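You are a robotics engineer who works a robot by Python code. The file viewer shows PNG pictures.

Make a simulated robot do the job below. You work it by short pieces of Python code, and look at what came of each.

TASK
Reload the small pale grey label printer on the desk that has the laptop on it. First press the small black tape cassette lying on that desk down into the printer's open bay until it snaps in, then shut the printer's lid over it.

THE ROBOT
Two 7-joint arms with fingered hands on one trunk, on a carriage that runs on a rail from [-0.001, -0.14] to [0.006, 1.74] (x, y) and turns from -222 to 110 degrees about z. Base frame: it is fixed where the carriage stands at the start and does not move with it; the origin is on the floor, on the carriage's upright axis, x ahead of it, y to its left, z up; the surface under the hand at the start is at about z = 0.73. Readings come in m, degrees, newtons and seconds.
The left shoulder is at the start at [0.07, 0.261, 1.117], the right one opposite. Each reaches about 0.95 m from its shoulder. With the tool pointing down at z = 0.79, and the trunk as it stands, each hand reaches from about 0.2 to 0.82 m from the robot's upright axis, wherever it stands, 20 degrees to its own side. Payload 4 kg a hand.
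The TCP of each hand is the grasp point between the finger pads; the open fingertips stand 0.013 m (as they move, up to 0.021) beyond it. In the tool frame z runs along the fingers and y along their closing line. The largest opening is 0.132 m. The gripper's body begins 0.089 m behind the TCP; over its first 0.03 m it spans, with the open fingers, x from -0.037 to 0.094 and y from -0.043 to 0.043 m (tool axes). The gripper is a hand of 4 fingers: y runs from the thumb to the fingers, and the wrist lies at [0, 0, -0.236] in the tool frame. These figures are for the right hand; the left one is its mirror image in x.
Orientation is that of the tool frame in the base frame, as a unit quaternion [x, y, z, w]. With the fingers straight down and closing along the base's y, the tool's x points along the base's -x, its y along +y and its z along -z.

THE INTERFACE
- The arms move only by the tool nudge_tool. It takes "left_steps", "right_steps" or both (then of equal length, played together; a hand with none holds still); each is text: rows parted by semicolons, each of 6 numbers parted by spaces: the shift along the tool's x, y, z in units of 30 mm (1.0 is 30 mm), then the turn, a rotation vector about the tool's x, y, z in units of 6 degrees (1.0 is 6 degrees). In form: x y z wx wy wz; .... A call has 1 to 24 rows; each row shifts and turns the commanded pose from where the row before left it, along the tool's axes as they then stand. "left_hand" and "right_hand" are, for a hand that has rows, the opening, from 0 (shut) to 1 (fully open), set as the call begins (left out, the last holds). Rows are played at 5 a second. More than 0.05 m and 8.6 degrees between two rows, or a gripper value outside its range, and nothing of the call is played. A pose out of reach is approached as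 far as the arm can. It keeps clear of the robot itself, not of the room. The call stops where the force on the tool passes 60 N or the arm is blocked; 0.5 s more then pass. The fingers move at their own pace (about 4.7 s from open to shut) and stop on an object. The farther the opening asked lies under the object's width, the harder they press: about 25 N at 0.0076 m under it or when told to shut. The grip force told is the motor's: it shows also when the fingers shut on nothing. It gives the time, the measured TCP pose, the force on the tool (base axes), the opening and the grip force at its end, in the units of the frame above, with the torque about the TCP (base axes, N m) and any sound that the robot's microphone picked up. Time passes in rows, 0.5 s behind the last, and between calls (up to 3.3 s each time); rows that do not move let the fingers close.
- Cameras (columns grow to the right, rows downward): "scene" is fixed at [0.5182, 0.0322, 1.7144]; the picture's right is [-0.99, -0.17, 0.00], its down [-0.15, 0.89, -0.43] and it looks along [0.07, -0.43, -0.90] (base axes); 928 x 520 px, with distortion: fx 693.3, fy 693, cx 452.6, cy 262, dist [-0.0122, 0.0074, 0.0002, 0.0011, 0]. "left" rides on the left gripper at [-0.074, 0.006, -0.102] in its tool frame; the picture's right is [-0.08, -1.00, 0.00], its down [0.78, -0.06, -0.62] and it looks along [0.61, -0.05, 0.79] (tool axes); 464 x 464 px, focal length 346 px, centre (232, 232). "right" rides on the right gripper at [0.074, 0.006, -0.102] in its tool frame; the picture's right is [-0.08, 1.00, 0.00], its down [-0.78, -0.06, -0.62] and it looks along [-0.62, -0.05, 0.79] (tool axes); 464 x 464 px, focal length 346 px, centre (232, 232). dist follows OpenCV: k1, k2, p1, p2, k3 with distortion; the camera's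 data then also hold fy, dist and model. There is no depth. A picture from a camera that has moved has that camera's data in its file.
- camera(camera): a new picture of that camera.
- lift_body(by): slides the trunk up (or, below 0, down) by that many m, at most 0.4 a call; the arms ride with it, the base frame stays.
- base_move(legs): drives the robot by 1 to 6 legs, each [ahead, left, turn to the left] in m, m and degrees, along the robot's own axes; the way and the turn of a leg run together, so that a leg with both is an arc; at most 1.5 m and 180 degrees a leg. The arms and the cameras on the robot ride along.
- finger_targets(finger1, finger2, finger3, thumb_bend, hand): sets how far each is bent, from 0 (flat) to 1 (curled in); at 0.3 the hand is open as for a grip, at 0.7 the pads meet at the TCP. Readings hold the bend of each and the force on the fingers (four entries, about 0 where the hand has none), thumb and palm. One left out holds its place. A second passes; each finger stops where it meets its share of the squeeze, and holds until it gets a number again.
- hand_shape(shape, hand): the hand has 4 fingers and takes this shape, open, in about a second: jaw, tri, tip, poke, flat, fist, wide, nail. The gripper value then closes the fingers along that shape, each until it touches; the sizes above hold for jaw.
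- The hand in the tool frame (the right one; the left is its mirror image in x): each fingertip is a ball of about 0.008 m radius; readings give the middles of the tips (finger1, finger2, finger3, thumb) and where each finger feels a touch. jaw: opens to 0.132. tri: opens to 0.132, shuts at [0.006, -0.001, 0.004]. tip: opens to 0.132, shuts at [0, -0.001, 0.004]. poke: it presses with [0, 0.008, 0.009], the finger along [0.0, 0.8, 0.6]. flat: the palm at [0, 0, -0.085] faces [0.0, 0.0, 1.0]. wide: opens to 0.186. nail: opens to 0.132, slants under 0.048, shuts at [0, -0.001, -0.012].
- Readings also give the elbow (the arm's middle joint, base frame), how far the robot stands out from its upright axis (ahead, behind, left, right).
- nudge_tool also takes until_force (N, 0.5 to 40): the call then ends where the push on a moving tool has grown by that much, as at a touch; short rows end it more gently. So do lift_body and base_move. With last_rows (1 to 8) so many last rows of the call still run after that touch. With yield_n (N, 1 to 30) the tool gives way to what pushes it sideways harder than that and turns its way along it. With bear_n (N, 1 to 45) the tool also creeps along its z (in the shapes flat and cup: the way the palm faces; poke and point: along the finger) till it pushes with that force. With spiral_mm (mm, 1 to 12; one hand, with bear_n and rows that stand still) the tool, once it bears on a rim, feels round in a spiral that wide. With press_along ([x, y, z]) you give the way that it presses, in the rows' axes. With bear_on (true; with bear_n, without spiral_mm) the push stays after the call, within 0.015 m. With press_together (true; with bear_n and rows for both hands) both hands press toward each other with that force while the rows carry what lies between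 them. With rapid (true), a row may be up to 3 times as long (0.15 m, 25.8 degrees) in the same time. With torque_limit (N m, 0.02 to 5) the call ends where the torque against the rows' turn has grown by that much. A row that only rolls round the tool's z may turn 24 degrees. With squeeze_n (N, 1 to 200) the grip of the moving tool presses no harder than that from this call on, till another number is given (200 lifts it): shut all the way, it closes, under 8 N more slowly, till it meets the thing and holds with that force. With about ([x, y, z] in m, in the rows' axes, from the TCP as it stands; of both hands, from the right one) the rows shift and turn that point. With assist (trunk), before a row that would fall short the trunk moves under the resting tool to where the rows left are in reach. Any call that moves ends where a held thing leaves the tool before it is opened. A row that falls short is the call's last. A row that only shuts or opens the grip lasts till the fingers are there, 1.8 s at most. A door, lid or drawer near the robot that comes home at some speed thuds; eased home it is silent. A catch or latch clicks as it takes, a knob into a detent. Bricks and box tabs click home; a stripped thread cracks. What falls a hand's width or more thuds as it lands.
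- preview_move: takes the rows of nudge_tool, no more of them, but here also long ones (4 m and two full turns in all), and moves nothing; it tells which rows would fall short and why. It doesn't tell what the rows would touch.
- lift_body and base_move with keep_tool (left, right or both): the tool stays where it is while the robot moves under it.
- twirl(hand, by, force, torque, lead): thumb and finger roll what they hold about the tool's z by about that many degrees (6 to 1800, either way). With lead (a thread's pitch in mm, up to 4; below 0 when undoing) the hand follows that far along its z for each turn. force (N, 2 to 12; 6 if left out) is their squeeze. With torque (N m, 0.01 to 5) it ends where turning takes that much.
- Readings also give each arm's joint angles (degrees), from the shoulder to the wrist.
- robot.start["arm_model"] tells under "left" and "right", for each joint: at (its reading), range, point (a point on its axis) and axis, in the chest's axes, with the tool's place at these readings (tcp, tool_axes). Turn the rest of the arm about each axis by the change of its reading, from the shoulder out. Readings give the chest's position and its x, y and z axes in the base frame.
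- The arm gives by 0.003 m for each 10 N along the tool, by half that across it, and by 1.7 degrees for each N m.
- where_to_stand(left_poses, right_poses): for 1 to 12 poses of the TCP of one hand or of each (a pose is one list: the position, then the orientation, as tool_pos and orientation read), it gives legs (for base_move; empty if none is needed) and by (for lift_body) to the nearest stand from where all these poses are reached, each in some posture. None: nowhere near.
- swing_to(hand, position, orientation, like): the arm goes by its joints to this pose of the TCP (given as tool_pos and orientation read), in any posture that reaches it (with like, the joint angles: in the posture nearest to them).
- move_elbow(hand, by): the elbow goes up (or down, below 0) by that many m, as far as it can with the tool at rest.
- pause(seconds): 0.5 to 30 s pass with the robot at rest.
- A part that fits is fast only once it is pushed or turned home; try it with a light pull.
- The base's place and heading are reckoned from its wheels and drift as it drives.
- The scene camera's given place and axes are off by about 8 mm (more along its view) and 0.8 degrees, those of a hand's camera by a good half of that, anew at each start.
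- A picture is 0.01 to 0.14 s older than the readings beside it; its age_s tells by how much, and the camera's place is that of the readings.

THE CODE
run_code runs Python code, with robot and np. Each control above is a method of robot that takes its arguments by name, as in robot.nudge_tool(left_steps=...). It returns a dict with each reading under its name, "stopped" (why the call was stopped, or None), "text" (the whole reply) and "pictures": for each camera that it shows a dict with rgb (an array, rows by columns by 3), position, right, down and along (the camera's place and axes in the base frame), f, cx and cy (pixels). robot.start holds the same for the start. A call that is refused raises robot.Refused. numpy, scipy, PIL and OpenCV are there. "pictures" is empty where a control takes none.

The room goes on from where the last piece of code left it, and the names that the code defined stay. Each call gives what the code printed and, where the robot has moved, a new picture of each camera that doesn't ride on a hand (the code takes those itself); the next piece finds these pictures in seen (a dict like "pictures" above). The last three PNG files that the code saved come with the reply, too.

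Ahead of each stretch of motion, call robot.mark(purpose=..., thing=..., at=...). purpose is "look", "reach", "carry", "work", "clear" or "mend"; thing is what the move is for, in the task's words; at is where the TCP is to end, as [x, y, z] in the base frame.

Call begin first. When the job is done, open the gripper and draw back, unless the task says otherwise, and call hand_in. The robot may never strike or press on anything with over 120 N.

Request:
begin()

```text
The code runs in /workdir/runs/start0.
time_s: 0.0
left_tool_pos: [0.5588, -0.0207, 1.0946]
left_orientation: [0.0, 1.0, 0.0, 0.0]
left_contact_force: [-0.7, -0.8, 0.2]
left_wrist_torque: [0.02, 0.0, 0.03]
left_gripper_width: 0.1315
left_grasp_force: 0.0
left_shape: jaw
left_bend: [0.3, 0.3, 0.3, 0.3]
left_finger forces: [0.0, 0.0, 0.0, 0.0, 0.0, 0.0]
left_fingertips: [[-0.0234, 0.0736, 0.0053], [-0.0004, 0.074, 0.0059], [0.0232, 0.0743, 0.0042], [-0.0002, -0.0762, 0.0041]]
left_joint angles: [106.2, 5.8, -80.3, 62.4, -80.5, 107.3, -30.6]
left_elbow: [0.4258, 0.2688, 1.2253]
right_tool_pos: [0.4222, -0.3572, 1.1731]
right_orientation: [0.001, 1.0, 0.0, 0.0]
right_contact_force: [0.1, 0.2, -0.4]
right_wrist_torque: [-0.03, 0.02, 0.01]
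right_gripper_width: 0.1318
right_grasp_force: 0.1
right_shape: jaw
right_bend: [0.3, 0.3, 0.3, 0.3]
right_finger forces: [0.0, 0.0, 0.0, 0.0, 0.0, 0.1]
right_fingertips: [[0.0237, 0.074, 0.0046], [0.0002, 0.0741, 0.0054], [-0.0226, 0.0745, 0.0046], [-0.0001, -0.0747, 0.0037]]
right_joint angles: [-5.1, 137.0, 17.1, 100.3, -42.5, 88.9, 109.5]
right_elbow: [0.128, -0.5097, 1.3895]
trunk travel left (down, up): [-0.594, 0.346]
robot x, y, heading: [-0.0, 0.0009, -0.0]
stands out: [0.665, 0.218, 1.95, 0.589]
chest position: [0.0005, 0.0003, 1.1161]
chest axes: [[1.0, 0.0, 0.0], [0.0, 1.0, 0.0], [0.0, 0.0, 1.0]]
at 0 s; pictures: scene
```

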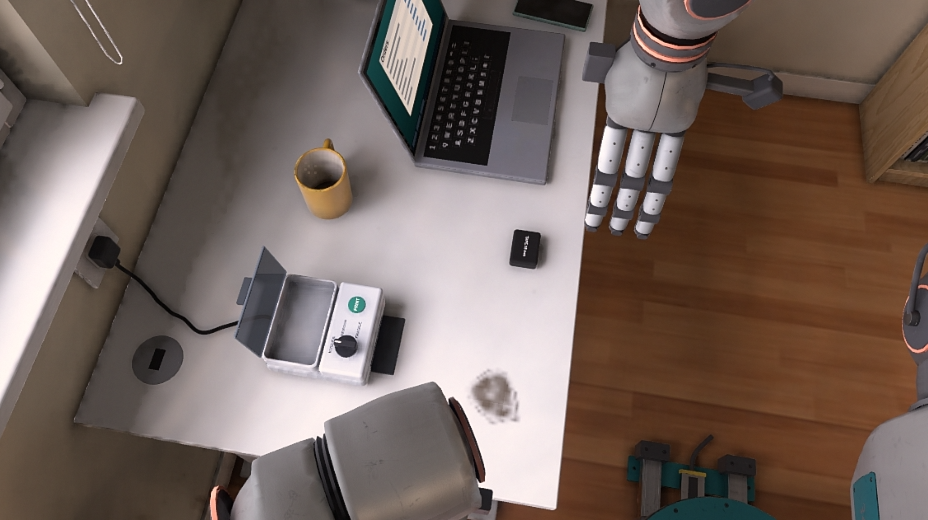

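```python
from PIL import Image
import cv2, json
print(robot.start.keys())
print(robot.start['arm_model'])
P={}
for c in ['scene','left','right']:
    r=robot.camera(camera=c); P[c]=r['pictures'][c]
    print(c,{k:v for k,v in P[c].items() if k!='rgb'})
im=Image.fromarray(P['scene']['rgb'])
im.crop((220,230,430,400)).resize((1260,1020),Image.BICUBIC).save('a.png')
Image.fromarray(np.hstack([P['left']['rgb'],P['right']['rgb']])).resize((1856,928),Image.BICUBIC).save('b.png')
im.crop((490,210,570,290)).resize((800,800),Image.BICUBIC).save('c.png')
```

```text
dict_keys(['stopped', 'text', 'time_s', 'left_tool_pos', 'left_orientation', 'left_contact_force', 'left_wrist_torque', 'left_gripper_width', 'left_grasp_force', 'left_shape', 'left_bend', 'left_finger forces', 'left_fingertips', 'left_joint angles', 'left_elbow', 'right_tool_pos', 'right_orientation', 'right_contact_force', 'right_wrist_torque', 'right_gripper_width', 'right_grasp_force', 'right_shape', 'right_bend', 'right_finger forces', 'right_fingertips', 'right_joint angles', 'right_elbow', 'trunk travel left (down, up)', 'robot x, y, heading', 'stands out', 'chest position', 'chest axes', 'pictures', 'arm_model'])
{'left': {'at': [106.16, 5.81, -80.27, 62.39, -80.52, 107.27, -30.6], 'range': [[-66.0, 170.0], [-23.0, 147.0], [-147.0, 147.0], [2.0, 144.0], [-164.0, 164.0], [-115.0, 115.0], [-172.0, 172.0]], 'point': [[0.07, 0.1879, 0.0], [0.07, 0.261, 0.0], [0.1768, 0.2723, 0.031], [0.4276, 0.268, 0.1091], [0.5048, 0.1981, 0.1454], [0.5583, -0.0195, 0.2121], [0.5583, -0.0195, 0.1571]], 'axis': [[0.0, -1.0, 0.0], [-0.2783, 0.0, 0.9605], [-0.9556, -0.1012, -0.2769], [0.2908, -0.1681, -0.9419], [-0.4861, 0.822, -0.2968], [0.8607, 0.5091, 0.0], [0.0, -0.0001, 1.0]], 'slides': [False, False, False, False, False, False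, False], 'tcp': [0.5583, -0.0195, -0.0242], 'tool_axes': [[-1.0, 0.0, 0.0], [0.0, 1.0, 0.0001], [0.0, 0.0001, -1.0]]}, 'right': {'at': [-5.14, 137.04, 17.08, 100.28, -42.48, 88.94, 109.52], 'range': [[-66.0, 170.0], [-23.0, 147.0], [-147.0, 147.0], [2.0, 144.0], [-164.0, 164.0], [-115.0, 115.0], [-172.0, 172.0]], 'point': [[0.07, -0.188, 0.0], [0.07, -0.2611, 0.0], [0.0773, -0.3372, 0.0815], [0.1248, -0.5082, 0.2751], [0.2319, -0.4928, 0.2963], [0.4222, -0.3569, 0.2922], [0.4222, -0.3569, 0.2372]], 'axis': [[0.0, -1.0, 0.0], [-0.996, 0.0, 0.0895], [0.0655, -0.6815, 0.7289], [-0.2341, 0.6996, 0.6751], [0.9427, 0.333, -0.0181], [-0.3331, 0.9429, -0.0002], [0.0004, -0.0001, -1.0]], 'slides': [False, False, False, False, False, False, False], 'tcp': [0.4223, -0.357, 0.0559], 'tool_axes': [[-1.0, 0.001, -0.0004], [0.001, 1.0, -0.0001], [0.0004, -0.0001, -1.0]]}}
scene {'position': array([0.5182, 0.0322, 1.7144]), 'right': array([-0.9857, -0.1687,  0.    ]), 'down': array([-0.1522,  0.8893, -0.4313]), 'along': array([ 0.0728, -0.4251, -0.9022]), 'f': 693.3, 'cx': 452.6, 'cy': 262.0, 'fy': 693.0, 'dist': array([-0.0122,  0.0074,  0.0002,  0.0011,  0.    ]), 'model': 'radial', 'age_s': 0.034}
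left {'position': array([ 0.6312, -0.0129,  1.1936]), 'right': array([ 7.960e-02, -9.968e-01,  7.000e-04]), 'down': array([-0.7847, -0.0621,  0.6167]), 'along': array([-0.6146, -0.0496, -0.7872]), 'f': 345.8, 'cx': 232.0, 'cy': 232.0, 'age_s': 0.033}
right {'position': array([ 0.3476, -0.351 ,  1.2751]), 'right': array([0.0779, 0.997 , 0.0014]), 'down': array([ 0.7842, -0.0621,  0.6175]), 'along': array([ 0.6157, -0.047 , -0.7866]), 'f': 345.8, 'cx': 232.0, 'cy': 232.0, 'age_s': 0.047}
at 0 s; pictures: a.png, b.png, c.png
```

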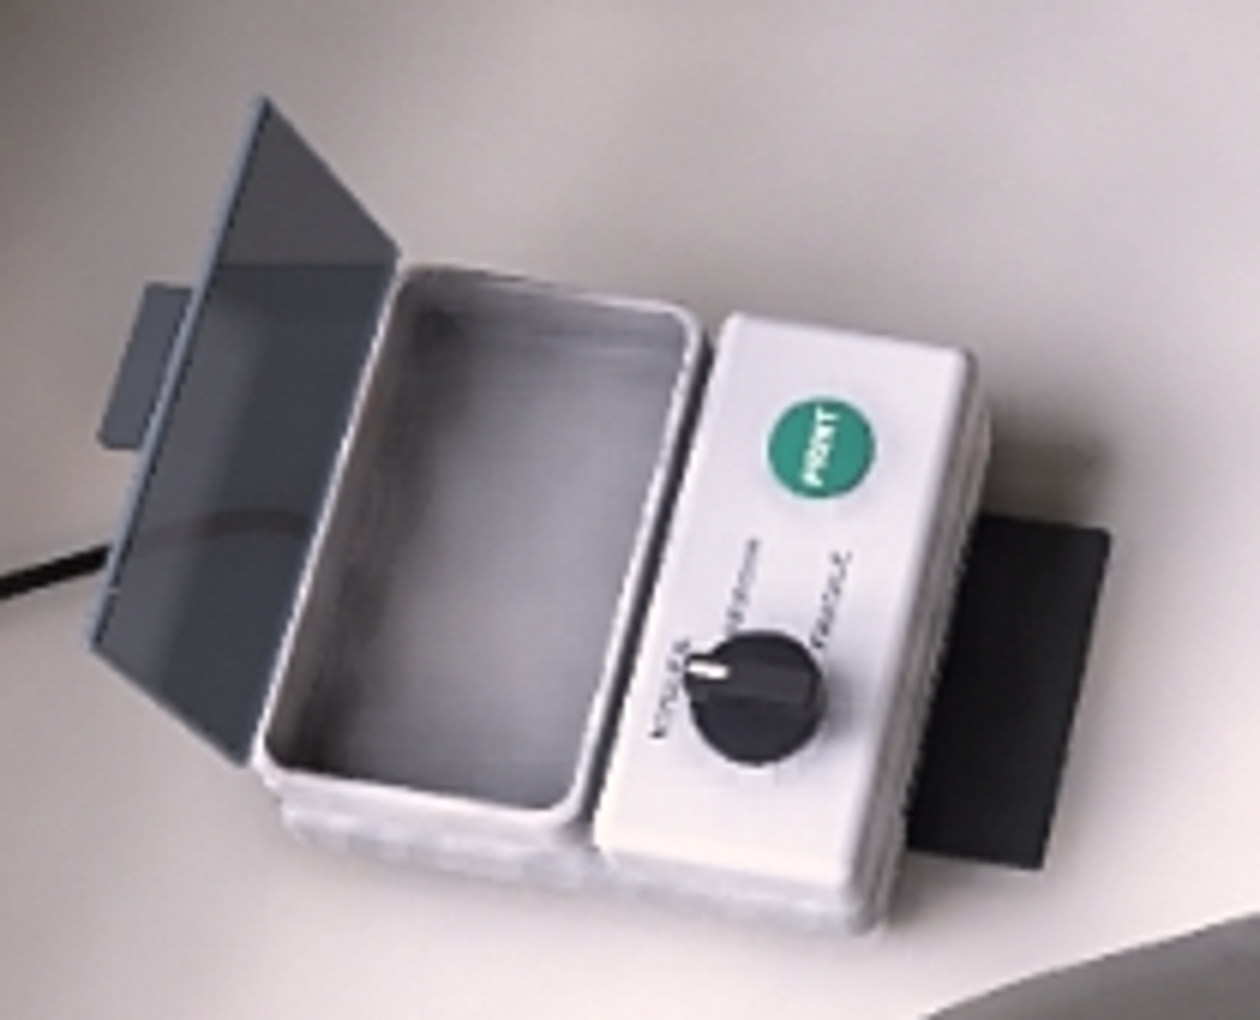

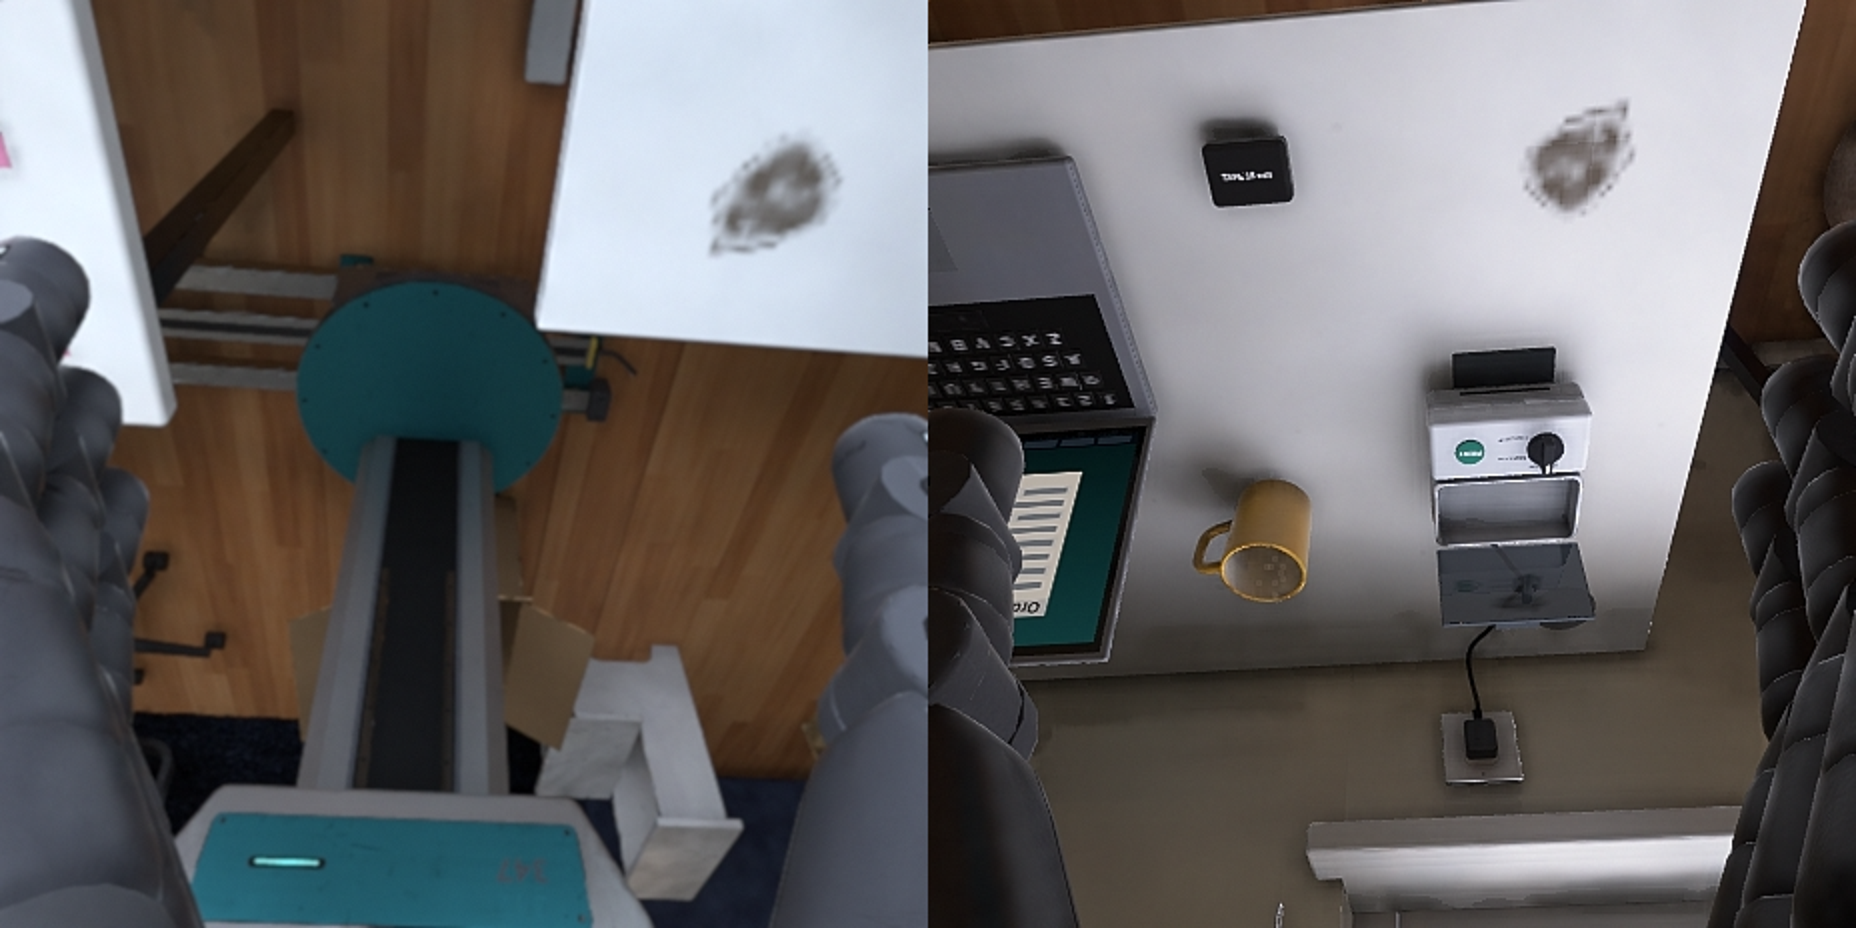

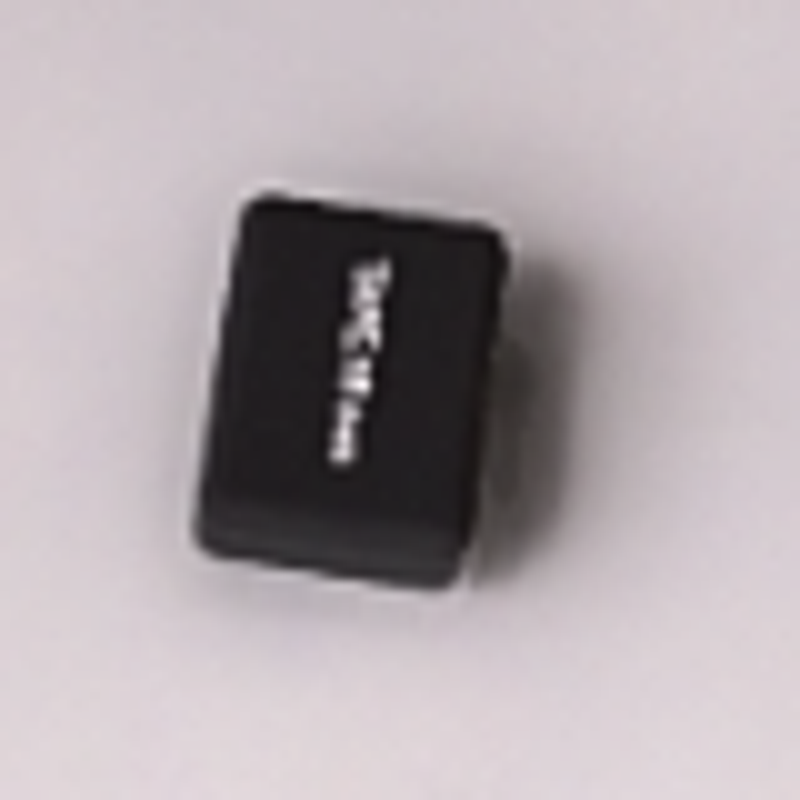

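```python
def crop(p,box,s,name=None,gamma=1.0,step=10):
    a=p['rgb'] if isinstance(p,dict) else p
    a=(255*(a/255.)**gamma).astype(np.uint8)
    x0,y0,x1,y1=box
    o=np.array(Image.fromarray(a).crop(box).resize(((x1-x0)*s,(y1-y0)*s),Image.BICUBIC)).copy()
    for x in range((x0//step+1)*step,x1,step):
        X=int((x-x0+.5)*s); cv2.line(o,(X,0),(X,8),(255,0,0),1); cv2.putText(o,str(x),(X-12,20),0,0.4,(255,0,0),1)
    for y in range((y0//step+1)*step,y1,step):
        Y=int((y-y0+.5)*s); cv2.line(o,(0,Y),(8,Y),(255,0,0),1); cv2.putText(o,str(y),(10,Y+4),0,0.4,(255,0,0),1)
    if name: Image.fromarray(o).save(name)
    return o
def avgpic(c,n=6):
    ps=[robot.camera(camera=c)['pictures'][c] for i in range(n)]
    p=dict(ps[0]); p['rgb']=np.mean([q['rgb'].astype(float) for q in ps],0).round().astype(np.uint8)
    print('diff',np.abs(ps[0]['rgb'].astype(float)-ps[-1]['rgb']).mean())
    return p
S0=avgpic('scene'); R0=avgpic('right')
crop(R0,(235,160,345,325),8,'a.png',0.7)
crop(R0,(125,50,195,115),12,'b.png',0.5)
crop(S0,(495,220,555,280),14,'c.png',0.5)
```

```text
diff 0.7971734084880636
diff 3.739790799643282
at 0 s; pictures: a.png, b.png, c.png
```

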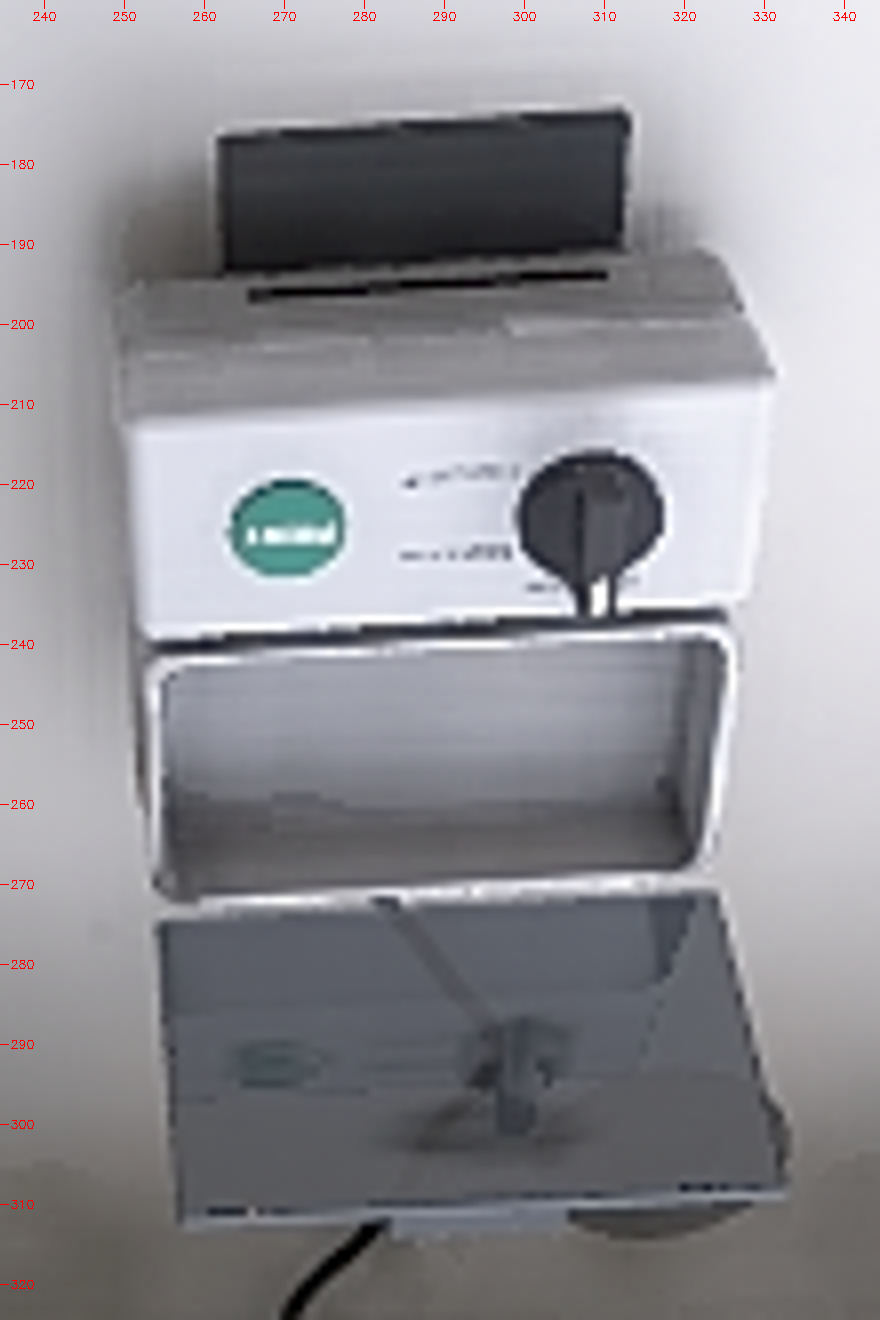

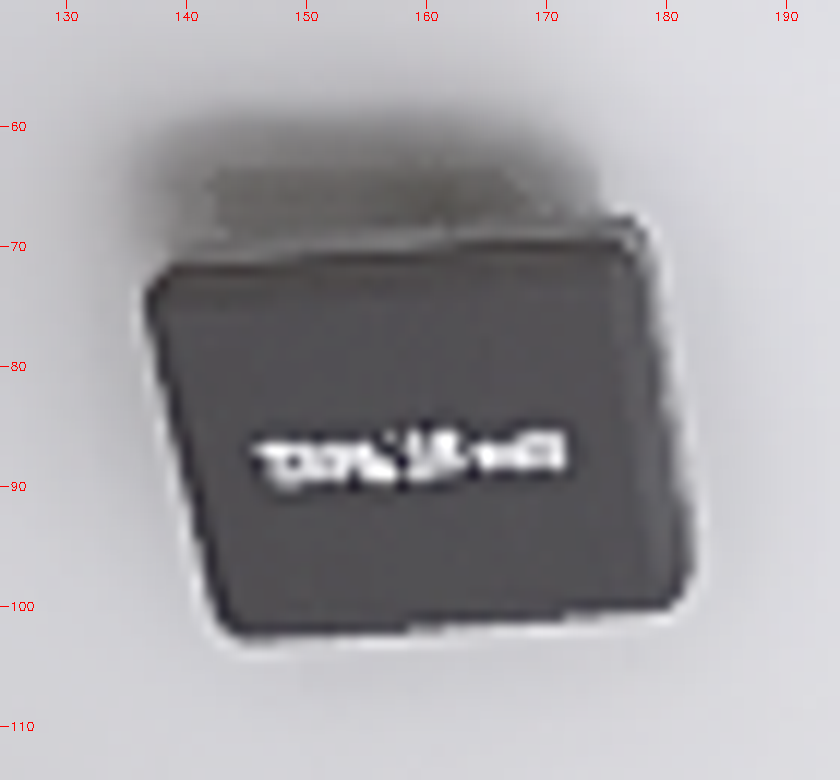

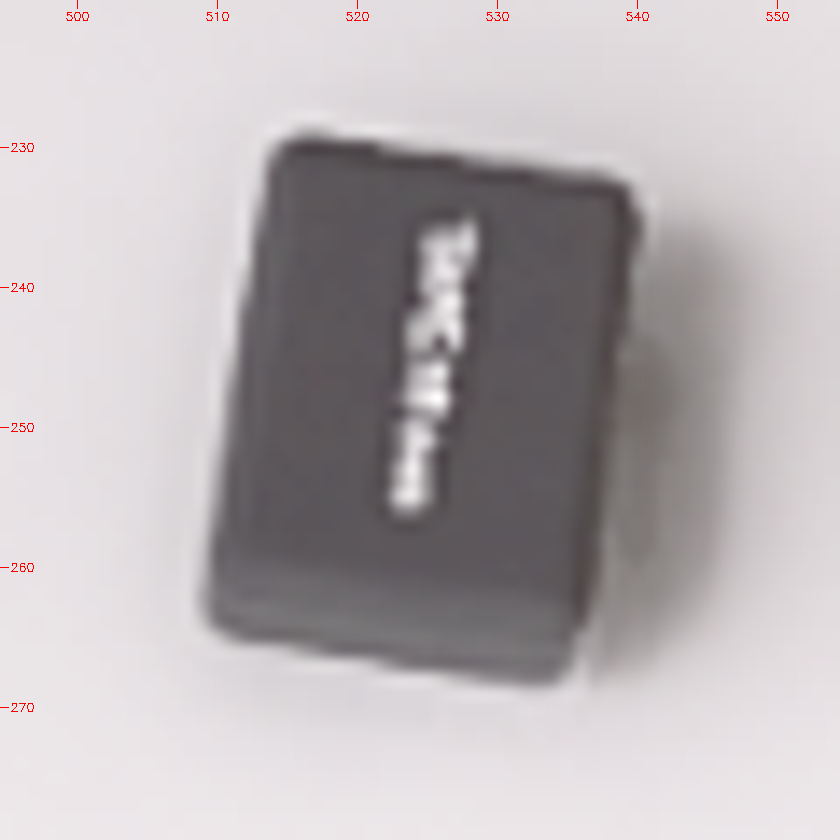

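```python
def ray(p,u,v):
    if 'dist' in p:
        K=np.array([[p['f'],0,p['cx']],[0,p['fy'],p['cy']],[0,0,1]])
        x,y=cv2.undistortPoints(np.array([[[u,v]]],float),K,np.array(p['dist']))[0,0]
    else: x,y=(u-p['cx'])/p['f'],(v-p['cy'])/p['f']
    d=x*np.array(p['right'])+y*np.array(p['down'])+np.array(p['along'])
    return np.array(p['position']),d/np.linalg.norm(d)
def onz(p,u,v,z):
    o,d=ray(p,u,v); return o+d*(z-o[2])/d[2]
def tri(*obs):
    A=np.zeros((3,3));b=np.zeros(3);rs=[ray(*o) for o in obs]
    for o,d in rs:
        M=np.eye(3)-np.outer(d,d);A+=M;b+=M@o
    X=np.linalg.solve(A,b)
    return X,[np.linalg.norm(np.cross(X-o,d)) for o,d in rs]
def proj(p,X):
    X=np.atleast_2d(X)-p['position']
    c=np.stack([X@p['right'],X@p['down'],X@p['along']],1)
    if 'dist' in p:
        K=np.array([[p['f'],0,p['cx']],[0,p['fy'],p['cy']],[0,0,1]])
        return cv2.projectPoints(c,np.zeros(3),np.zeros(3),K,np.array(p['dist']))[0][:,0]
    return c[:,:2]/c[:,2:]*p['f']+[p['cx'],p['cy']]
np.set_printoptions(precision=4,suppress=True,linewidth=150)
def sa(x,y): return (220+x/6-.5,230+y/6-.5)
def ra(x,y): return (235+x/8-.5,160+y/8-.5)
pairs={'print':(sa(822,448),ra(288,527)),
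'lid -y top':(sa(263,95),ra(180,1225)),
'lid +y top':(sa(88,645),ra(790,1195)),
'lid -y bot':(sa(402,255),ra(157,922)),
'lid +y bot':(sa(247,768),ra(718,890)),
'tray -y':(sa(1112,532),ra(217,137)),
'tray +y':(sa(1042,870),ra(630,108)),
'panel far -y':(sa(728,312),ra(142,643)),
'panel far +y':(sa(592,848),ra(750,603)),
'panel near -y':(sa(968,350),ra(130,420)),
'panel near +y':(sa(848,890),ra(772,378)),
'bay near -y':(sa(708,305),ra(145,660)),
'bay near +y':(sa(572,832),ra(738,622)),
'bay far -y':(sa(408,262),ra(150,912)),
'bay far +y':(sa(248,782),ra(712,882)),
'knob mark':(sa(706,668),ra(598,597)),
'cass text':((525.1,245.5),(158.8,87.5)),
'cass far -y':((514,228.8),(142.7,103)),
'desk far corner':((75,421),((1645-928)/2,650/2)),
}
for k,(a,b) in pairs.items():
    print(k,*tri((S0,*a),(R0,*b)))
crop(S0,(225,235,415,395),7,'a.png',0.8)
```

```text
print [ 0.7165 -0.3121  0.7928] [np.float64(0.0007808361246236378), np.float64(0.0007808361246237684)]
lid -y top [ 0.843  -0.3438  0.8786] [np.float64(0.0008112693857133087), np.float64(0.0008112693857132466)]
lid +y top [ 0.8415 -0.2102  0.8804] [np.float64(0.00041529775983431967), np.float64(0.00041529775983438136)]
lid -y bot [ 0.8288 -0.344   0.7978] [np.float64(0.001163349214947887), np.float64(0.0011633492149479836)]
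lid +y bot [ 0.8273 -0.2107  0.8003] [np.float64(5.658219774698313e-05), np.float64(5.6582197747011394e-05)]
tray -y [ 0.651  -0.3226  0.7368] [np.float64(0.0015997224279128257), np.float64(0.0015997224279127107)]
tray +y [ 0.6497 -0.2333  0.7397] [np.float64(0.0019537789782716644), np.float64(0.001953778978271679)]
panel far -y [ 0.7482 -0.3447  0.7901] [np.float64(1.8463042484552994e-05), np.float64(1.84630424844185e-05)]
panel far +y [ 0.7471 -0.2083  0.7906] [np.float64(2.0724067266800335e-06), np.float64(2.0724067265831817e-06)]
panel near -y [ 0.6885 -0.3451  0.7879] [np.float64(0.0005845562990002867), np.float64(0.0005845562990001133)]
panel near +y [ 0.6872 -0.209   0.7891] [np.float64(4.761383411820352e-05), np.float64(4.761383411824635e-05)]
bay near -y [ 0.7528 -0.3447  0.7913] [np.float64(0.0005617990789162517), np.float64(0.0005617990789161777)]
bay near +y [ 0.7522 -0.2108  0.7911] [np.float64(0.00029231634559311005), np.float64(0.00029231634559325024)]
bay far -y [ 0.8288 -0.3449  0.7936] [np.float64(0.0019617780489407963), np.float64(0.001961778048940844)]
bay far +y [ 0.8289 -0.2099  0.7948] [np.float64(0.0011800682086154028), np.float64(0.0011800682086156307)]
knob mark [ 0.7261 -0.2477  0.8118] [np.float64(0.0008661007124792964), np.float64(0.0008661007124792294)]
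cass text [ 0.4876 -0.4709  0.7434] [np.float64(0.0024034140201086513), np.float64(0.0024034140201085103)]
cass far -y [ 0.5091 -0.5012  0.7373] [np.float64(0.0018072080553071838), np.float64(0.0018072080553072315)]
desk far corner [ 1.0785 -0.0926  0.7442] [np.float64(0.0012155727873995976), np.float64(0.001215572787399741)]
at 0 s; pictures: a.png
```

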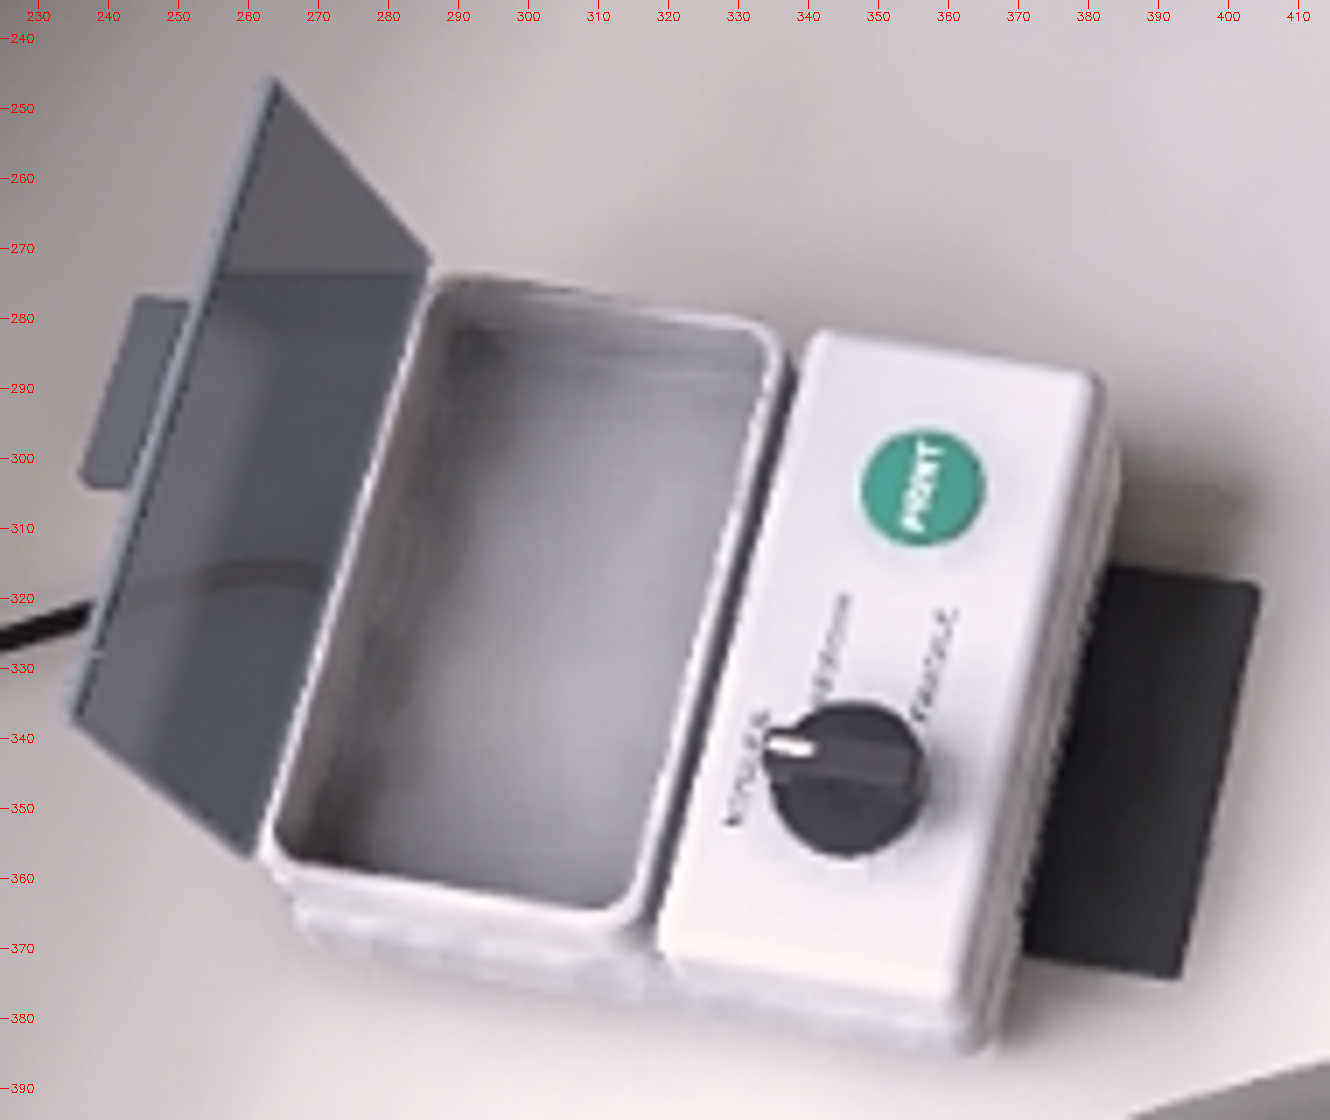

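```python
from scipy.spatial.transform import Rotation as Rot, Slerp
for z in (0.745,0.75):
    print('R',[onz(R0,*q,z)[:2] for q in [(136.5,75.5),(142.7,103),(179,100.4),(174.5,72.5)]])
    print('S',[onz(S0,*q,z)[:2] for q in [(540.5,232.5),(514,228.8),(510.5,259),(537,262.5)]])
RD=Rot.from_quat([0,1,0,0])
def ori(tilt=0,yaw=0):  # tilt>0: fingers point ahead (+x)
    return Rot.from_euler('z',yaw,degrees=True)*Rot.from_euler('y',-tilt,degrees=True)*RD
print(ori(15).as_matrix())
def rows_from(p0,R0_,poses):
    out=[];p=np.array(p0,float);R=R0_
    for q,Q in poses:
        d=R.inv().apply(np.array(q)-p)/0.03; w=np.degrees((R.inv()*Q).as_rotvec())/6
        out.append(' '.join('%.5f'%v for v in [*d,*w])); p=np.array(q,float);R=Q
    return '; '.join(out)
last=robot.start
def cur(): return np.array(last['right_tool_pos']),Rot.from_quat(last['right_orientation'])
for t in (10,13,16):
    poses=[((0.465,-0.47,0.84),ori(t)),((0.487,-0.47,0.745),ori(t)),((0.5,-0.45,0.85),ori(t)),((0.65,-0.32,0.87),ori(t)),((0.78,-0.277,0.85),ori(t)),((0.795,-0.277,0.765),ori(t))]
    print(t,robot.preview_move(right_steps=rows_from(*cur(),poses))['text'])
for t in (22,26,30,34):
    poses2=poses+[((0.79,-0.277,0.9),ori(t)),((0.865,-0.277,0.9),ori(t)),((0.87,-0.277,0.872),ori(t))]
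    print(t,robot.preview_move(right_steps=rows_from(*cur(),poses2))['text'])
print(tri((S0,320,168),(R0,(1265-928)/2,571/2)))
print(tri((S0,546,184),(R0,(1072-928)/2,157/2)))
```

```text
R [array([ 0.4665, -0.4973]), array([ 0.5055, -0.4976]), array([ 0.506 , -0.4424]), array([ 0.4668, -0.4421])]
S [array([ 0.4681, -0.499 ]), array([ 0.5103, -0.4985]), array([ 0.5087, -0.4448]), array([ 0.4674, -0.4458])]
R [array([ 0.4654, -0.4959]), array([ 0.504 , -0.4962]), array([ 0.5045, -0.4415]), array([ 0.4657, -0.4412])]
S [array([ 0.4684, -0.4963]), array([ 0.5103, -0.4958]), array([ 0.5087, -0.4424]), array([ 0.4677, -0.4433])]
[[-0.9659  0.      0.2588]
 [ 0.      1.      0.    ]
 [-0.2588  0.     -0.9659]]
10 right hand would fall short: row 5, 6 (row 5: joint 1, 2 at its end (1 is at the shoulder); short by 0.096 m and 0.0 degrees; another posture of the arm reaches the last pose; with assist the robot looks for a place from which the rows are in reach)
right fingertips at the last pose, as now bent (base frame): [[0.773, -0.202, 0.756], [0.796, -0.202, 0.76], [0.819, -0.202, 0.764], [0.796, -0.351, 0.761]]
13 right hand would fall short: row 5, 6 (row 5: joint 1, 2 at its end (1 is at the shoulder); short by 0.086 m and 0.0 degrees; another posture of the arm reaches the last pose; with assist the robot looks for a place from which the rows are in reach)
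right fingertips at the last pose, as now bent (base frame): [[0.774, -0.202, 0.755], [0.796, -0.202, 0.76], [0.819, -0.202, 0.765], [0.796, -0.351, 0.761]]
16 right hand would fall short: row 5, 6 (row 5: joint 1, 2 at its end (1 is at the shoulder); short by 0.077 m and 0.0 degrees; another posture of the arm reaches the last pose; with assist the robot looks for a place from which the rows are in reach)
right fingertips at the last pose, as now bent (base frame): [[0.774, -0.202, 0.754], [0.797, -0.202, 0.76], [0.819, -0.202, 0.767], [0.796, -0.351, 0.761]]
22 right hand would fall short: row 5, 6, 7, 8, 9 (row 5: joint 1, 2 at its end (1 is at the shoulder); short by 0.077 m and 0.0 degrees; another posture of the arm reaches the last pose; with assist the robot looks for a place from which the rows are in reach)
right fingertips at the last pose, as now bent (base frame): [[0.851, -0.202, 0.859], [0.872, -0.202, 0.867], [0.893, -0.202, 0.876], [0.872, -0.351, 0.868]]
26 right hand would fall short: row 5, 6, 7, 8, 9 (row 5: joint 1, 2 at its end (1 is at the shoulder); short by 0.077 m and 0.0 degrees; another posture of the arm reaches the last pose; with assist the robot looks for a place from which the rows are in reach)
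right fingertips at the last pose, as now bent (base frame): [[0.852, -0.202, 0.857], [0.872, -0.202, 0.867], [0.893, -0.202, 0.878], [0.872, -0.351, 0.868]]
30 right hand would fall short: row 5, 6, 7, 8, 9 (row 5: joint 1, 2 at its end (1 is at the shoulder); short by 0.077 m and 0.0 degrees; another posture of the arm reaches the last pose; with assist the robot looks for a place from which the rows are in reach)
right fingertips at the last pose, as now bent (base frame): [[0.853, -0.202, 0.856], [0.873, -0.202, 0.868], [0.893, -0.202, 0.879], [0.872, -0.351, 0.869]]
34 right hand would fall short: row 5, 6, 7, 8, 9 (row 5: joint 1, 2 at its end (1 is at the shoulder); short by 0.077 m and 0.0 degrees; another posture of the arm reaches the last pose; with assist the robot looks for a place from which the rows are in reach)
right fingertips at the last pose, as now bent (base frame): [[0.854, -0.202, 0.855], [0.873, -0.202, 0.868], [0.892, -0.202, 0.881], [0.872, -0.351, 0.869]]
(array([ 0.8141, -0.5061,  0.8293]), [np.float64(0.0005023660294454889), np.float64(0.0005023660294456015)])
(array([ 0.468 , -0.6006,  0.7266]), [np.float64(0.0012313625868397094), np.float64(0.001231362586839722)])
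at 0 s; pictures: scene
```

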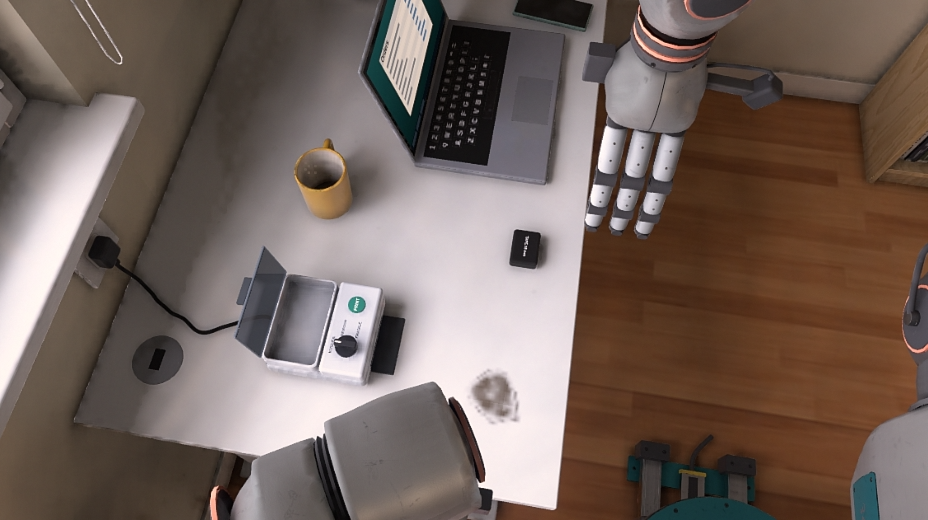

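```python
from scipy.optimize import least_squares
M=robot.start['arm_model']['right']; CH=np.array(robot.start['chest position'])
q0=np.array(M['at']); lim=np.array(M['range']); PT=np.array(M['point']); AX=np.array(M['axis']); AX/=np.linalg.norm(AX,axis=1)[:,None]
def fk(q,ch=None):
    ch=CH if ch is None else ch
    R=np.eye(3);t=np.zeros(3);pts=[]
    for i in range(7):
        pts.append(R@PT[i]+t+ch)
        Ri=Rot.from_rotvec(AX[i]*np.radians(q[i]-q0[i])).as_matrix()
        t=t+R@(PT[i]-Ri@PT[i]);R=R@Ri
    return R@np.array(M['tcp'])+t+ch, Rot.from_matrix(R@np.array(M['tool_axes']).T), np.array(pts)
def ik(p,R,qi,w=1e-4,ch=None):
    def f(q):
        a,B,_=fk(q,ch); return np.r_[(a-p)*10,(B*R.inv()).as_rotvec()*3,w*(q-qi)]
    s=least_squares(f,np.clip(qi,lim[:,0]+1,lim[:,1]-1),bounds=(lim[:,0],lim[:,1]))
    return s.x,np.linalg.norm(s.fun[:6])/10
rng=np.random.default_rng(0)
for name,p,t in [('pre',(0.465,-0.47,0.84),14),('bay',(0.792,-0.277,0.77),14),('lid',(0.865,-0.277,0.872),28)]:
    print(name);sol=[]
    for k in range(30):
        qi=rng.uniform(lim[:,0],lim[:,1]) if k else q0
        q,e=ik(np.array(p),ori(t),qi)
        if e<1e-3: sol.append((np.abs(q-q0).max(),q))
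    for d,q in sorted(sol,key=lambda s:s[0])[:16]: print(round(d),q.round(0),fk(q)[2][3].round(2))
print(robot.where_to_stand(right_poses=[[0.487,-0.47,0.745,*ori(14).as_quat()],[0.795,-0.277,0.765,*ori(14).as_quat()],[0.87,-0.277,0.872,*ori(28).as_quat()]])['text'])
```

```text
pre
43 [-23. 111.   0. 110. -86.  49. 116.] [ 0.15 -0.61  1.23]
54 [-46.  95.  37. 110. -96.  67. 115.] [ 0.12 -0.63  1.13]
54 [-53.  94.  45. 110. -97.  68. 115.] [ 0.12 -0.63  1.13]
65 [   8.   74.   -2.  111. -108.   88.  111.] [ 0.12 -0.62  1.02]
85 [-30. 147. -30. 123.   2.   4.  44.] [ 0.25 -0.48  1.37]
90 [  10.   47.   18.  113. -128.  115.   95.] [ 0.14 -0.54  0.88]
90 [  10.   47.   18.  113. -128.  115.   95.] [ 0.14 -0.54  0.88]
135 [ 110.   87. -118.  110.  -97.   70.  115.] [ 0.12 -0.63  1.12]
148 [135.   3. 147. 133. 105.  27. -38.] [ 0.35 -0.3   1.36]
151 [119. -14. 130. 133. 105.  54. -29.] [ 0.4  -0.19  1.28]
158 [-26.  93.  13. 133.  72. -69. -42.] [ 0.11 -0.63  1.13]
160 [-66.  91.  54. 133.  72. -71. -43.] [ 0.11 -0.63  1.11]
161 [ 135.   85. -144.  110.  -96.   67.  115.] [ 0.12 -0.63  1.13]
162 [ 54.  89. -65. 133.  72. -73. -43.] [ 0.11 -0.63  1.11]
168 [ 58. -21.  72. 132. 125. 115.  -6.] [ 0.38 -0.16  0.94]
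192 [   4.   61.    2.  132.   62. -103.  -54.] [ 0.11 -0.59  0.94]
bay
116 [  73.   21.  -63.   35. -118.   74.  100.] [ 0.42 -0.37  1.03]
117 [  83.   22. -100.   33.  -86.   64.  102.] [ 0.42 -0.37  1.07]
126 [  60.   11.  -11.   42. -164.   88.   89.] [ 0.4  -0.33  0.96]
146 [101.  -9. 147.  58.  53.  43.  56.] [ 0.44 -0.22  1.16]
151 [  92.   19. -134.   35.  -54.   54.   99.] [ 0.43 -0.36  1.11]
153 [ 96. -16. 130.  60.  74.  50.  49.] [ 0.43 -0.18  1.14]
158 [ 88. -21. 111.  61.  91.  60.  47.] [ 0.43 -0.15  1.09]
159 [ 75. -22.  83.  60. 112.  73.  51.] [ 0.42 -0.15  1.03]
160 [  93.   22. -121.   61.   99.  -54.  -51.] [ 0.43 -0.37  1.12]
161 [ 79.  25. -90.  61.  75. -69. -52.] [ 0.41 -0.39  1.05]
165 [ 72.  24. -75.  59.  64. -76. -55.] [ 0.41 -0.38  1.01]
173 [ 64.  19. -55.  57.  49. -84. -61.] [ 0.4  -0.36  0.97]
177 [ 63. -15.  54.  57. 134.  85.  60.] [ 0.41 -0.19  0.97]
181 [ 58.  10. -32.  53.  28. -90. -71.] [ 0.4  -0.31  0.94]
188 [ 57.   3. -17.  50.  14. -91. -79.] [ 0.4  -0.27  0.94]
206 [ 58.  -2.  22.  50. 164.  91.  75.] [ 0.4  -0.26  0.94]
lid
118 [ 89.  19. -97.  27. -88.  58.  99.] [ 0.43 -0.35  1.11]
119 [  79.   18.  -55.   29. -126.   68.   97.] [ 0.43 -0.35  1.07]
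122 [  74.   15.  -33.   32. -145.   73.   93.] [ 0.43 -0.34  1.04]
126 [  70.   11.  -12.   36. -164.   78.   88.] [ 0.43 -0.32  1.02]
126 [  70.   11.  -12.   36. -164.   78.   88.] [ 0.43 -0.32  1.02]
127 [  92.   19. -110.   28.  -76.   55.   99.] [ 0.43 -0.35  1.12]
127 [  92.   19. -110.   28.  -76.   55.   99.] [ 0.43 -0.35  1.12]
148 [  96.   17. -131.   29.  -56.   50.   97.] [ 0.43 -0.35  1.14]
157 [ 91. -20. 104.  56. 100.  58.  48.] [ 0.43 -0.16  1.12]
157 [ 86. -20.  92.  55. 109.  63.  50.] [ 0.43 -0.16  1.09]
160 [ 81. -19.  81.  54. 117.  68.  52.] [ 0.43 -0.17  1.07]
164 [ 100.   15. -147.   32.  -39.   46.   94.] [ 0.43 -0.34  1.15]
166 [ 79.  21. -74.  54.  59. -69. -57.] [ 0.42 -0.37  1.05]
176 [ 70.  14. -47.  50.  39. -78. -66.] [ 0.42 -0.33  1.01]
178 [ 69.  12. -42.  49.  34. -79. -69.] [ 0.42 -0.32  1.01]
184 [ 67.   7. -29.  46.  23. -81. -74.] [ 0.42 -0.29  1.  ]
legs: [[0.0, 0.0, 30.0]]
by: 0.0
at 0 s; pictures: scene
```

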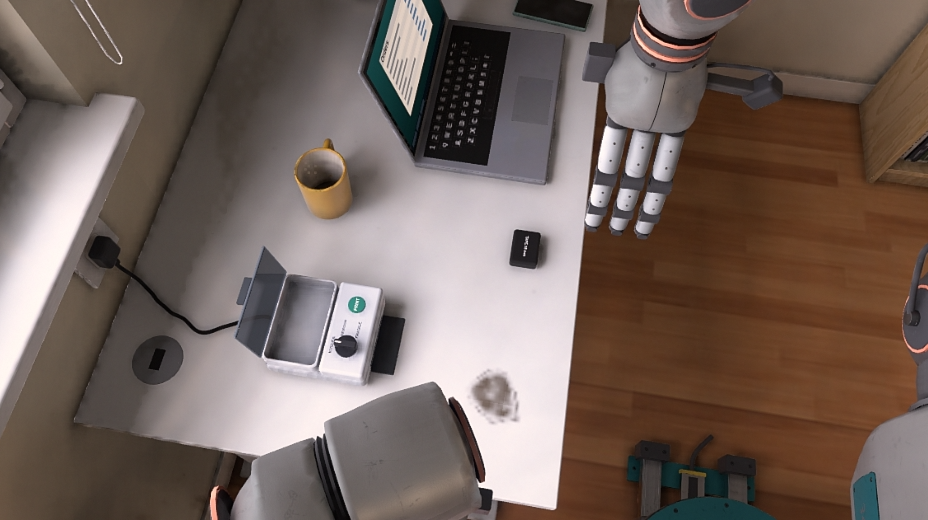

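```python
T=15
Rg=ori(T); zt=Rg.as_matrix()[:,2]
cass=np.array([0.487,-0.470,0.742]); pre=cass-zt*0.085
print(pre)
for qi in ([15,70,-5,111,-110,90,110],[15,62,0,111,-115,98,105]):
    qp,e=ik(pre,Rg,np.array(qi,float)); print(qp,e)
    for s in np.linspace(0,1,9):
        p,R,pts=fk(q0+(qp-q0)*s); print(p.round(3),R.as_matrix()[:,2].round(2),pts[3].round(2),pts[5].round(2))
```

```text
[ 0.465  -0.47    0.8241]
[   3.6995   73.0627    0.2253  111.3041 -109.688    85.6763  110.3379] 1.2412517539725862e-06
[ 0.423 -0.357  1.172] [ 0. -0. -1.] [ 0.13 -0.51  1.39] [ 0.42 -0.36  1.41]
[ 0.426 -0.403  1.138] [ 0.03 -0.   -1.  ] [ 0.12 -0.54  1.35] [ 0.42 -0.4   1.37]
[ 0.428 -0.441  1.098] [ 0.06 -0.01 -1.  ] [ 0.11 -0.58  1.31] [ 0.41 -0.44  1.33]
[ 0.43  -0.471  1.054] [ 0.09 -0.01 -1.  ] [ 0.11 -0.6   1.27] [ 0.41 -0.47  1.29]
[ 0.433 -0.491  1.007] [ 0.11 -0.01 -0.99] [ 0.1  -0.62  1.22] [ 0.41 -0.49  1.24]
[ 0.438 -0.5    0.959] [ 0.14 -0.01 -0.99] [ 0.1  -0.63  1.17] [ 0.4  -0.5   1.19]
[ 0.445 -0.5    0.911] [ 0.18 -0.01 -0.98] [ 0.1  -0.63  1.11] [ 0.4  -0.5   1.14]
[ 0.454 -0.49   0.865] [ 0.21 -0.01 -0.98] [ 0.1  -0.63  1.06] [ 0.4  -0.49  1.1 ]
[ 0.465 -0.47   0.824] [ 0.26 -0.   -0.97] [ 0.11 -0.62  1.01] [ 0.4  -0.47  1.05]
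[   3.4951   63.609     7.9858  111.8165 -115.7361   95.2589  106.0715] 9.286186362857981e-07
[ 0.423 -0.357  1.172] [ 0. -0. -1.] [ 0.13 -0.51  1.39] [ 0.42 -0.36  1.41]
[ 0.423 -0.405  1.138] [ 0.03 -0.   -1.  ] [ 0.12 -0.55  1.35] [ 0.42 -0.4   1.37]
[ 0.423 -0.444  1.098] [ 0.06 -0.   -1.  ] [ 0.11 -0.58  1.3 ] [ 0.41 -0.44  1.33]
[ 0.425 -0.474  1.054] [ 0.08 -0.01 -1.  ] [ 0.11 -0.61  1.25] [ 0.41 -0.47  1.29]
[ 0.428 -0.493  1.006] [ 0.11 -0.01 -0.99] [ 0.1  -0.63  1.19] [ 0.4  -0.49  1.24]
[ 0.434 -0.502  0.957] [ 0.15 -0.01 -0.99] [ 0.1  -0.63  1.13] [ 0.4  -0.5   1.19]
[ 0.442 -0.501  0.909] [ 0.18 -0.   -0.98] [ 0.1  -0.63  1.07] [ 0.4  -0.5   1.14]
[ 0.452 -0.49   0.864] [ 0.22 -0.   -0.98] [ 0.11 -0.62  1.01] [ 0.4  -0.49  1.09]
[ 0.465 -0.47   0.824] [ 0.26 -0.   -0.97] [ 0.11 -0.6   0.96] [ 0.4  -0.47  1.05]
at 0 s; pictures: none, as the robot has not moved
```

```python
def show(r):
    global last
    last=r
    print('stopped:',r['stopped'])
    print('\n'.join(l for l in r['text'].split('\n') if not l.startswith('left_') and not l.startswith('chest axes') and not l.startswith('stands')))
robot.mark(purpose='reach',thing='tape cassette',at=[0.487,-0.470,0.742])
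show(robot.hand_shape(shape='tip',hand='right'))
show(robot.swing_to(hand='right',position=pre.tolist(),orientation=Rg.as_quat().tolist(),like=[8,68,0,111,-112,91,108]))
R1=avgpic('right'); crop(R1,(0,0,464,464),2,'a.png',0.7,20);
```

```text
stopped: None
time_s: 0.9
right_tool_pos: [0.4221, -0.3572, 1.1731]
right_orientation: [0.001, 1.0, 0.0, 0.0]
right_contact_force: [0.6, 0.3, 0.4]
right_wrist_torque: [0.04, -0.04, 0.0]
right_gripper_width: 0.1319
right_grasp_force: 0.1
right_shape: tip
right_bend: [0.03, 0.3, 0.03, 0.27]
right_finger forces: [0.1, 0.1, 0.0, 0.1, 0.0, 0.1]
right_fingertips: [[0.0222, 0.1009, -0.0107], [0.0002, 0.0741, 0.0054], [-0.023, 0.1009, -0.0118], [-0.0001, -0.076, 0.0039]]
right_joint angles: [-5.1, 137.0, 17.1, 100.3, -42.5, 88.9, 109.5]
right_elbow: [0.128, -0.5097, 1.3895]
trunk travel left (down, up): [-0.594, 0.346]
robot x, y, heading: [-0.0, 0.0009, -0.0]
chest position: [0.0005, 0.0003, 1.1161]
stopped: None
time_s: 3.5
right_tool_pos: [0.4651, -0.47, 0.8234]
right_orientation: [0.0, 0.992, 0.002, 0.128]
right_contact_force: [-0.2, 1.6, -0.7]
right_wrist_torque: [0.0, 0.01, -0.02]
right_gripper_width: 0.1318
right_grasp_force: 0.2
right_shape: tip
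right_bend: [0.02, 0.3, 0.02, 0.3]
right_finger forces: [0.0, 0.1, 0.0, 0.0, 0.0, 0.1]
right_fingertips: [[0.0229, 0.1021, -0.0118], [0.0002, 0.0741, 0.0054], [-0.0225, 0.1015, -0.0112], [-0.0001, -0.076, 0.0039]]
right_joint angles: [3.6, 70.3, 2.4, 111.2, -111.3, 88.4, 109.2]
right_elbow: [0.1102, -0.609, 0.9943]
trunk travel left (down, up): [-0.594, 0.346]
robot x, y, heading: [-0.0, 0.0009, -0.0]
chest position: [0.0007, 0.0003, 1.116]
diff 1.431937116032501
at 3 s; pictures: scene, a.png
```

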